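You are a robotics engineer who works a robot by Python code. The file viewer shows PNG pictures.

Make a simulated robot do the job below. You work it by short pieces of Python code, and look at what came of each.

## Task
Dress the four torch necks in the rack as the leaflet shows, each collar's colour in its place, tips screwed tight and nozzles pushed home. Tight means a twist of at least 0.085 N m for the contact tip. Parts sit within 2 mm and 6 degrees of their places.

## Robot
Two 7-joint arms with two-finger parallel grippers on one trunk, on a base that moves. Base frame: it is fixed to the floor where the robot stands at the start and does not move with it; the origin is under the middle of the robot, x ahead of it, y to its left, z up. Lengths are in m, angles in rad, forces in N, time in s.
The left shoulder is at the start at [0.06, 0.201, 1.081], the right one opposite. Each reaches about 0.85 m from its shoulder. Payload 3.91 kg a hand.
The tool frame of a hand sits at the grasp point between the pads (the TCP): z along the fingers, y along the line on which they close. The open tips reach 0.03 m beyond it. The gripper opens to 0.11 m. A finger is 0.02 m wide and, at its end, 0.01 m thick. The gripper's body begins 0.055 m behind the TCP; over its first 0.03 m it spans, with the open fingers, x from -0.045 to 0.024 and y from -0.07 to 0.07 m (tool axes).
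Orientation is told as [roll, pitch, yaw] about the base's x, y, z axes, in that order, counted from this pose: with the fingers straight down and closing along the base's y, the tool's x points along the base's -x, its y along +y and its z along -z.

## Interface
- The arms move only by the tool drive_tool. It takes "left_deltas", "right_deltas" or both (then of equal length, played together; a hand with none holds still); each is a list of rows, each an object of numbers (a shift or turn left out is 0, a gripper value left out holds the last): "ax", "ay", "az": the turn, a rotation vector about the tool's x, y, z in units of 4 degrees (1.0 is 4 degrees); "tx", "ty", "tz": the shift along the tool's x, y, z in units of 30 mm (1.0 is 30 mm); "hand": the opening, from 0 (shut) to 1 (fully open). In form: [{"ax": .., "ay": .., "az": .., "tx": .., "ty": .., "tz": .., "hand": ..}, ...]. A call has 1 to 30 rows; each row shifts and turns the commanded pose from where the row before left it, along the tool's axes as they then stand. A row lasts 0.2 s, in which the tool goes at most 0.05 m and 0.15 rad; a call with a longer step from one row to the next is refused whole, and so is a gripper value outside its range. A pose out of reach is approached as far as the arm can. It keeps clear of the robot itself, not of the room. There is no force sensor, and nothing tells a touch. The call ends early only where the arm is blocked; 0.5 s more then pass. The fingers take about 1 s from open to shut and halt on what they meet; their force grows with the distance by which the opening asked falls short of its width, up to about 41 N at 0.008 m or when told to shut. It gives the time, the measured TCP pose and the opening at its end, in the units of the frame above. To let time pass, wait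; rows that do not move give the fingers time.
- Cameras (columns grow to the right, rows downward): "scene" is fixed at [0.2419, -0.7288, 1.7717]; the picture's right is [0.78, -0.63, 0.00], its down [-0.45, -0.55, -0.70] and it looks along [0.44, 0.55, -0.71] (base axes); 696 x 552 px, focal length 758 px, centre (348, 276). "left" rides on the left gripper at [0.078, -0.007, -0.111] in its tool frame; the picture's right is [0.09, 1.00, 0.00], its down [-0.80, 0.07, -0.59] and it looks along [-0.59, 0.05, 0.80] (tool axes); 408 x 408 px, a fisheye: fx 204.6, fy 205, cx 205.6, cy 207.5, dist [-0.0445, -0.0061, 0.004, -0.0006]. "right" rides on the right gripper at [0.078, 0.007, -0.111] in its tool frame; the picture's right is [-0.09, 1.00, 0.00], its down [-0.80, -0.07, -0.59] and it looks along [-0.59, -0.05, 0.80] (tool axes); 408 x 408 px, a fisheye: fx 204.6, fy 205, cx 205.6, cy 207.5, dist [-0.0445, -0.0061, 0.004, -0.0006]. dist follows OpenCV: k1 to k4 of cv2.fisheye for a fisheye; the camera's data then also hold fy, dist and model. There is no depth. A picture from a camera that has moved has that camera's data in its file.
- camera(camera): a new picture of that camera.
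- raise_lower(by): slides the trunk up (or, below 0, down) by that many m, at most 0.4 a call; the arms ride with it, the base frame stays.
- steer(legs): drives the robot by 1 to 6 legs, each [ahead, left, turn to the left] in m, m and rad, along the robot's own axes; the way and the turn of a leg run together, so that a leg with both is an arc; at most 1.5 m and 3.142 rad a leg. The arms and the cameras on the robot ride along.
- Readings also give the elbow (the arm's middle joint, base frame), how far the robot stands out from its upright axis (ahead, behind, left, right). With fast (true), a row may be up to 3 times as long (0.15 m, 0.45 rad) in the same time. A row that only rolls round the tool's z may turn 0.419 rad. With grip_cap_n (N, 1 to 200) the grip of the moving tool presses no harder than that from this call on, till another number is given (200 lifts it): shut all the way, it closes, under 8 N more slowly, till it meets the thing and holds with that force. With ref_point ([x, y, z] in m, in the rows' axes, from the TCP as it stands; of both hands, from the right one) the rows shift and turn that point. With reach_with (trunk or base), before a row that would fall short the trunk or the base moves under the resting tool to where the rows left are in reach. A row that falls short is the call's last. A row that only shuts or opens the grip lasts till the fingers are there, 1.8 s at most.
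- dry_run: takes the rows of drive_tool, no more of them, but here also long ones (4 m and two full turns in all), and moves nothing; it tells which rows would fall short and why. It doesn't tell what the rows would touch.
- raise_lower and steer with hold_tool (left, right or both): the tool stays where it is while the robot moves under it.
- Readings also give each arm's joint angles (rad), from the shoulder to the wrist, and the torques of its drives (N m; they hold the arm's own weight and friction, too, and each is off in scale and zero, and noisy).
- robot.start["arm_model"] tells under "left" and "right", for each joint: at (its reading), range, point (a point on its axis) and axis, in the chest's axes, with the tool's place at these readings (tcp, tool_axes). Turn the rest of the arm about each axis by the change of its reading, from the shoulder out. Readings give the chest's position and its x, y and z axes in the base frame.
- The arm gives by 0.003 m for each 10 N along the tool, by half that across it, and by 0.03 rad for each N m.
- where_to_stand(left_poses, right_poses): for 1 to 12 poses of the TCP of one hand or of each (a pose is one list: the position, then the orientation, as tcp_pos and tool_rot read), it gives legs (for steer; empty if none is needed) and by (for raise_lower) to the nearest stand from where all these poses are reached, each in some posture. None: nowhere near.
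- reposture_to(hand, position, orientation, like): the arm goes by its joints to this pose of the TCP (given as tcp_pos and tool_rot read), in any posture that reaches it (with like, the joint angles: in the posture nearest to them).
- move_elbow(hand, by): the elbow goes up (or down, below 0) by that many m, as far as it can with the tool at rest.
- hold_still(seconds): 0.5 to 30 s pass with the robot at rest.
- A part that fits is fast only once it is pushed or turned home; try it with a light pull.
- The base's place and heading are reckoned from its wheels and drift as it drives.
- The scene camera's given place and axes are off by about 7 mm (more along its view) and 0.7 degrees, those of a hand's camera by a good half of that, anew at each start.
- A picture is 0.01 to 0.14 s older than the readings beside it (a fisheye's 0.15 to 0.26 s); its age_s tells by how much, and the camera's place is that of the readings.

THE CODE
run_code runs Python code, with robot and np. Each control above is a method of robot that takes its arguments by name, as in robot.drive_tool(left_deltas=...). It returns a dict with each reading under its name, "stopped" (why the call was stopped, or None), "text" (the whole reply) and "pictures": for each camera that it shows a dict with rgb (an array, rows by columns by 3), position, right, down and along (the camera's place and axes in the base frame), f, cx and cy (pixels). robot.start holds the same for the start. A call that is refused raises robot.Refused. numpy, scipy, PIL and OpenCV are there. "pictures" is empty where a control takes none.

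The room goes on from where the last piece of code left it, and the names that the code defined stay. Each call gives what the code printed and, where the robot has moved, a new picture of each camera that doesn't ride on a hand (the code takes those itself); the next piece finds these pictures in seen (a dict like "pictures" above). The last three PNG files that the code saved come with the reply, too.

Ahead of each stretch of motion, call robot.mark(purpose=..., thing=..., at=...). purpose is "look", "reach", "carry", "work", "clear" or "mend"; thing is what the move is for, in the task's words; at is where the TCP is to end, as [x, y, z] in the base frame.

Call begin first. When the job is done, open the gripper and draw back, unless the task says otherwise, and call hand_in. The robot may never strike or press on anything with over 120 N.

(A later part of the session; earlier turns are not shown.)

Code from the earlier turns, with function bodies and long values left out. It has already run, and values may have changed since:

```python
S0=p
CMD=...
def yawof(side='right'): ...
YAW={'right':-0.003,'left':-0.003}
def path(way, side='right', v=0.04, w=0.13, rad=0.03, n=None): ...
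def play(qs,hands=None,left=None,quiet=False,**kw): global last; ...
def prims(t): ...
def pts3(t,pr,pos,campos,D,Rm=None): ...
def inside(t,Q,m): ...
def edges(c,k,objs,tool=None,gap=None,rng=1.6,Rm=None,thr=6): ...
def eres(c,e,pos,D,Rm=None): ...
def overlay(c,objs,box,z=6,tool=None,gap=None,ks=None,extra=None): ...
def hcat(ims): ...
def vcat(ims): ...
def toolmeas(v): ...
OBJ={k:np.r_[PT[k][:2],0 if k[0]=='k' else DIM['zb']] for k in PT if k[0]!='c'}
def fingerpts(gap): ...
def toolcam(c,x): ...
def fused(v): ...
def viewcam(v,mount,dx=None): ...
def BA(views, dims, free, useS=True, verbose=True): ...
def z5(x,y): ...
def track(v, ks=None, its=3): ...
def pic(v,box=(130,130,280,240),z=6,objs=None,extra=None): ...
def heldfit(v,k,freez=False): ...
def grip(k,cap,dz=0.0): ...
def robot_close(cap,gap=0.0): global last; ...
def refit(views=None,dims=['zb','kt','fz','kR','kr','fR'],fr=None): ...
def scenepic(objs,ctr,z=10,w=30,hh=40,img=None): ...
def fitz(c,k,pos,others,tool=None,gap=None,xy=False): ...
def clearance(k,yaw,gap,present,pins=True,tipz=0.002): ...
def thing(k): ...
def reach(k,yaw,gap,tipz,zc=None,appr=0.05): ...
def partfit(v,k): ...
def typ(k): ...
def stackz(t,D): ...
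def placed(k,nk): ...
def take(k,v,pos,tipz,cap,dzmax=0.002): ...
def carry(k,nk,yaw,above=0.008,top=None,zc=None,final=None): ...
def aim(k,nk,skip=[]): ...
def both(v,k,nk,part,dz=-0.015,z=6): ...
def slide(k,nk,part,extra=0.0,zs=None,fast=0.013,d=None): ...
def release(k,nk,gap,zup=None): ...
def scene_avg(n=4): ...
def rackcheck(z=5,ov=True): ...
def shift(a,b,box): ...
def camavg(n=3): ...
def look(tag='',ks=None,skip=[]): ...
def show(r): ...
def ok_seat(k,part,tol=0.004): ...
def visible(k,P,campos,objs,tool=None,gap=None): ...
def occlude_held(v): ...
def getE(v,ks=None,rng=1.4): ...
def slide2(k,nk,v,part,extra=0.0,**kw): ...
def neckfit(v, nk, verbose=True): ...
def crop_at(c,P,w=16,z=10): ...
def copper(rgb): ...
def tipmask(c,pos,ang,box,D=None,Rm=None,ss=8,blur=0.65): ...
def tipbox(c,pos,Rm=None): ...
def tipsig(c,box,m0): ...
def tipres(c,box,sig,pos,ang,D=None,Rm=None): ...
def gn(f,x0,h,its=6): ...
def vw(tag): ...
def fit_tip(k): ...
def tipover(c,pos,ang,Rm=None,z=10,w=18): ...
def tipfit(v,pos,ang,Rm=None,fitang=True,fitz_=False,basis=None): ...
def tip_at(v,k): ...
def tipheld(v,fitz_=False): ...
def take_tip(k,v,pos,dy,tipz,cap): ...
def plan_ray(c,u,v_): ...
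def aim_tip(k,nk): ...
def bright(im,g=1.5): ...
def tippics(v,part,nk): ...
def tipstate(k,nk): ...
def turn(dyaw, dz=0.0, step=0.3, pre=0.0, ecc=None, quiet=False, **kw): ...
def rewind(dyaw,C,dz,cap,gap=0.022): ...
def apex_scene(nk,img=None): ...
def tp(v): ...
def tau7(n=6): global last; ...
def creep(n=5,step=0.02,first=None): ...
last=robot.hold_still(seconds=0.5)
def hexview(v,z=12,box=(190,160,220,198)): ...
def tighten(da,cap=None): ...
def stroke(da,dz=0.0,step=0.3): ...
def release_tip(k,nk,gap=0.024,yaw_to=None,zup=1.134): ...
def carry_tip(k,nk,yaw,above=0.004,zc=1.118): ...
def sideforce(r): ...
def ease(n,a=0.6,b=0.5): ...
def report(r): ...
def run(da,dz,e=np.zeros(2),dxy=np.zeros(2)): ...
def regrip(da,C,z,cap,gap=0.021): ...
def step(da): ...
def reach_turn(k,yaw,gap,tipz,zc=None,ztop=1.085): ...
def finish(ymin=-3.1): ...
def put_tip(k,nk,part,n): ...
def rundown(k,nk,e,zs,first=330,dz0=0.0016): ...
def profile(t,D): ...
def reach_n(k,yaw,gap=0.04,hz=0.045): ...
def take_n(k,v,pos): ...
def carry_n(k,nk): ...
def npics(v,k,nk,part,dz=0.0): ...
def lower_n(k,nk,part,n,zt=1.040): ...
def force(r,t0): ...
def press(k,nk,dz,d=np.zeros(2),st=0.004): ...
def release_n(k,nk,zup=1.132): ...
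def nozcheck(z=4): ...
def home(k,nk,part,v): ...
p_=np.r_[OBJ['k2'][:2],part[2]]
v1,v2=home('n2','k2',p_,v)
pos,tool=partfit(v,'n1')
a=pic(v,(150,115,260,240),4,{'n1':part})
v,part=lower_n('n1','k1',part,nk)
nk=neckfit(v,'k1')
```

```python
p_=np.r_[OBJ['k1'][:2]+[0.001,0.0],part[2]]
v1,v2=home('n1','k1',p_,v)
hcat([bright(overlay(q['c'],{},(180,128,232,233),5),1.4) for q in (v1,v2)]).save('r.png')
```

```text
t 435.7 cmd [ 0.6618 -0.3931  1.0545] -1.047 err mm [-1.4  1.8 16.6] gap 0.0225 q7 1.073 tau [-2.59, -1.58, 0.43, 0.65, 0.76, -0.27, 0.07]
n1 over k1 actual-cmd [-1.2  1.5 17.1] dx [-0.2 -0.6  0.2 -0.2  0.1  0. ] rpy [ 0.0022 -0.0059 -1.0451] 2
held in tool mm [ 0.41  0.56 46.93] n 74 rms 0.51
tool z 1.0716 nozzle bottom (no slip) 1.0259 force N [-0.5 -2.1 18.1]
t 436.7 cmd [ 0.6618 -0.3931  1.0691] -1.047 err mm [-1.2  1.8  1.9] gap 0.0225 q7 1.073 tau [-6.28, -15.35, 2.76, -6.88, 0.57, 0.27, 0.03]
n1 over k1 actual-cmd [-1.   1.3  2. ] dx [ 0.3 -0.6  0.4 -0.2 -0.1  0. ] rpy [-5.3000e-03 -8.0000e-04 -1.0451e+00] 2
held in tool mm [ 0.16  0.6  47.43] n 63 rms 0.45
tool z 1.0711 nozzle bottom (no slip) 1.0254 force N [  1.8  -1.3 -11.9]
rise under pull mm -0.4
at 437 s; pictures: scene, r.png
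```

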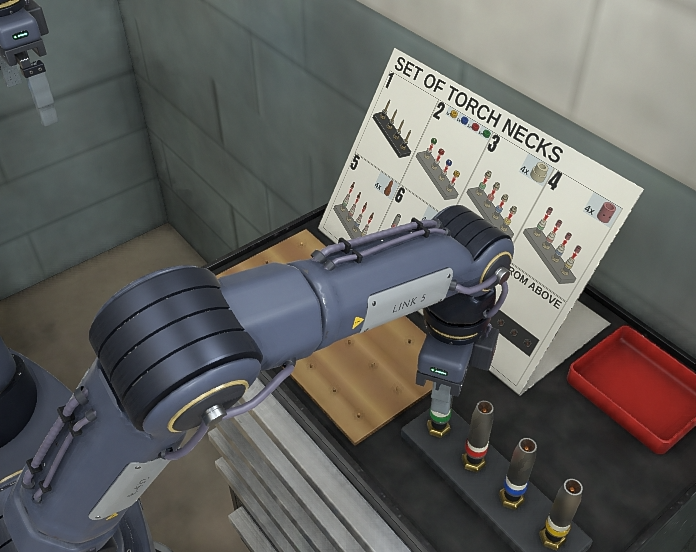

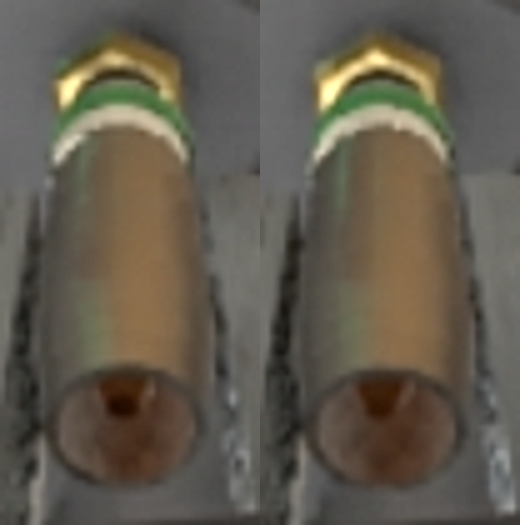

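```python
P0=CMD['right'][0].copy(); y=YAW['right']
robot.mark(purpose='clear',thing='nozzle',at=[0.53,-0.27,1.24])
qs=[np.r_[P0,y]]+path([[P0[0],P0[1],1.165,y],[0.53,-0.273,1.235,-0.3]],v=0.038,rad=0.03)
play(qs,[0.04 if q[2]<1.135 else 0.11 for q in qs]); placed('n1','k1')
b=nozcheck(5); s=scene_avg(6)
BOX=dict(nut1=(426,430,452,440),nut4=(539,541,567,551),tray=(564,360,584,392),leaf=(510,380,532,398),leaftop=(625,175,648,200),board=(345,432,368,448))
print({k:shift(S0['rgb'],s['rgb'],bx).round(2).tolist() for k,bx in BOX.items()})
hcat([b,overlay(s,{},(415,130,500,215),6),overlay(s,{},(420,240,490,325),6)]).save('r.png')
```

```text
t 439.8 cmd [ 0.53  -0.273  1.235] -0.3 err mm [-2.   3.7  5. ] gap 0.1099 q7 0.712 tau [-1.67, -4.66, 1.15, -6.32, 0.18, 0.12, 0.04]
nozzle over seat mm {'k4': np.float64(-0.6), 'k3': np.float64(-0.1), 'k2': np.float64(-0.7), 'k1': np.float64(0.0)}
{'nut1': [0.07, 0.01], 'nut4': [0.0, -0.01], 'tray': [0.04, -0.0], 'leaf': [-0.0, -0.03], 'leaftop': [0.03, 0.02], 'board': [0.04, -0.04]}
at 440 s; pictures: scene, r.png
```

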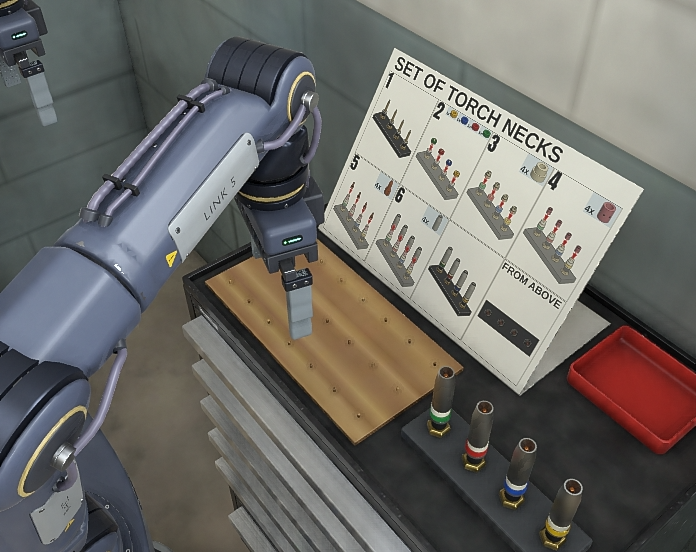

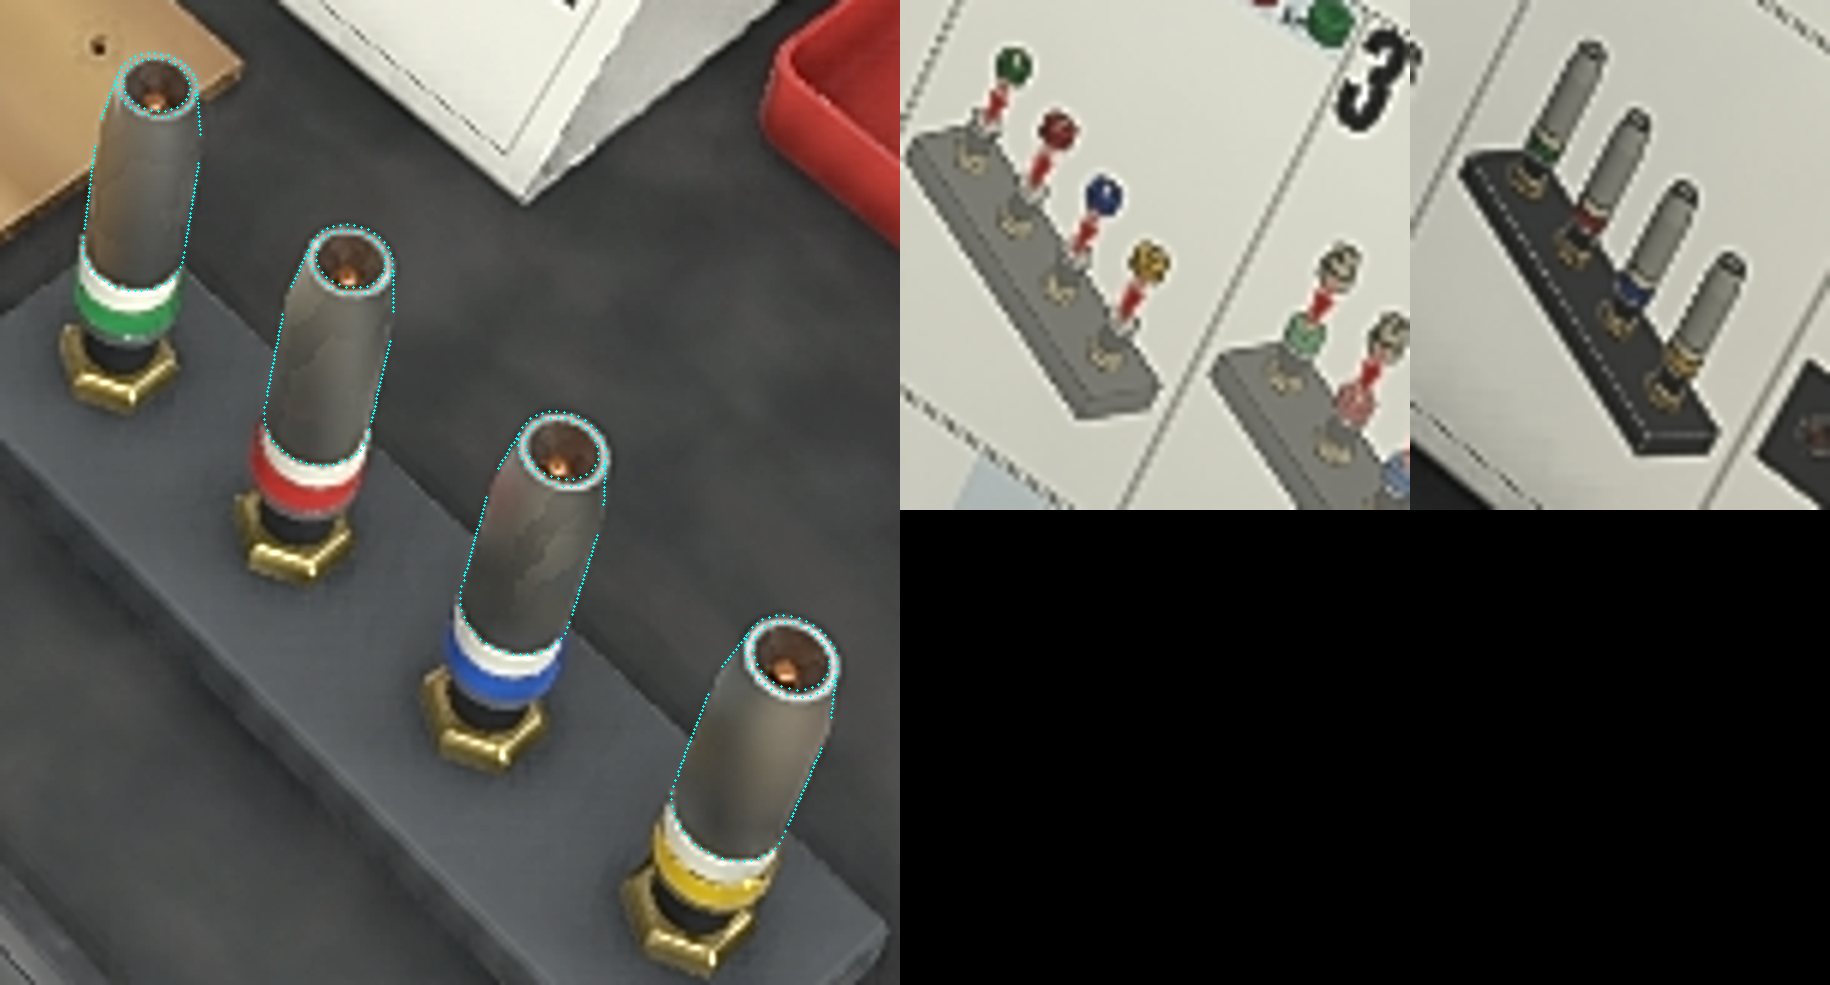

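Request:
hand_in()

```text
Handed in.
```

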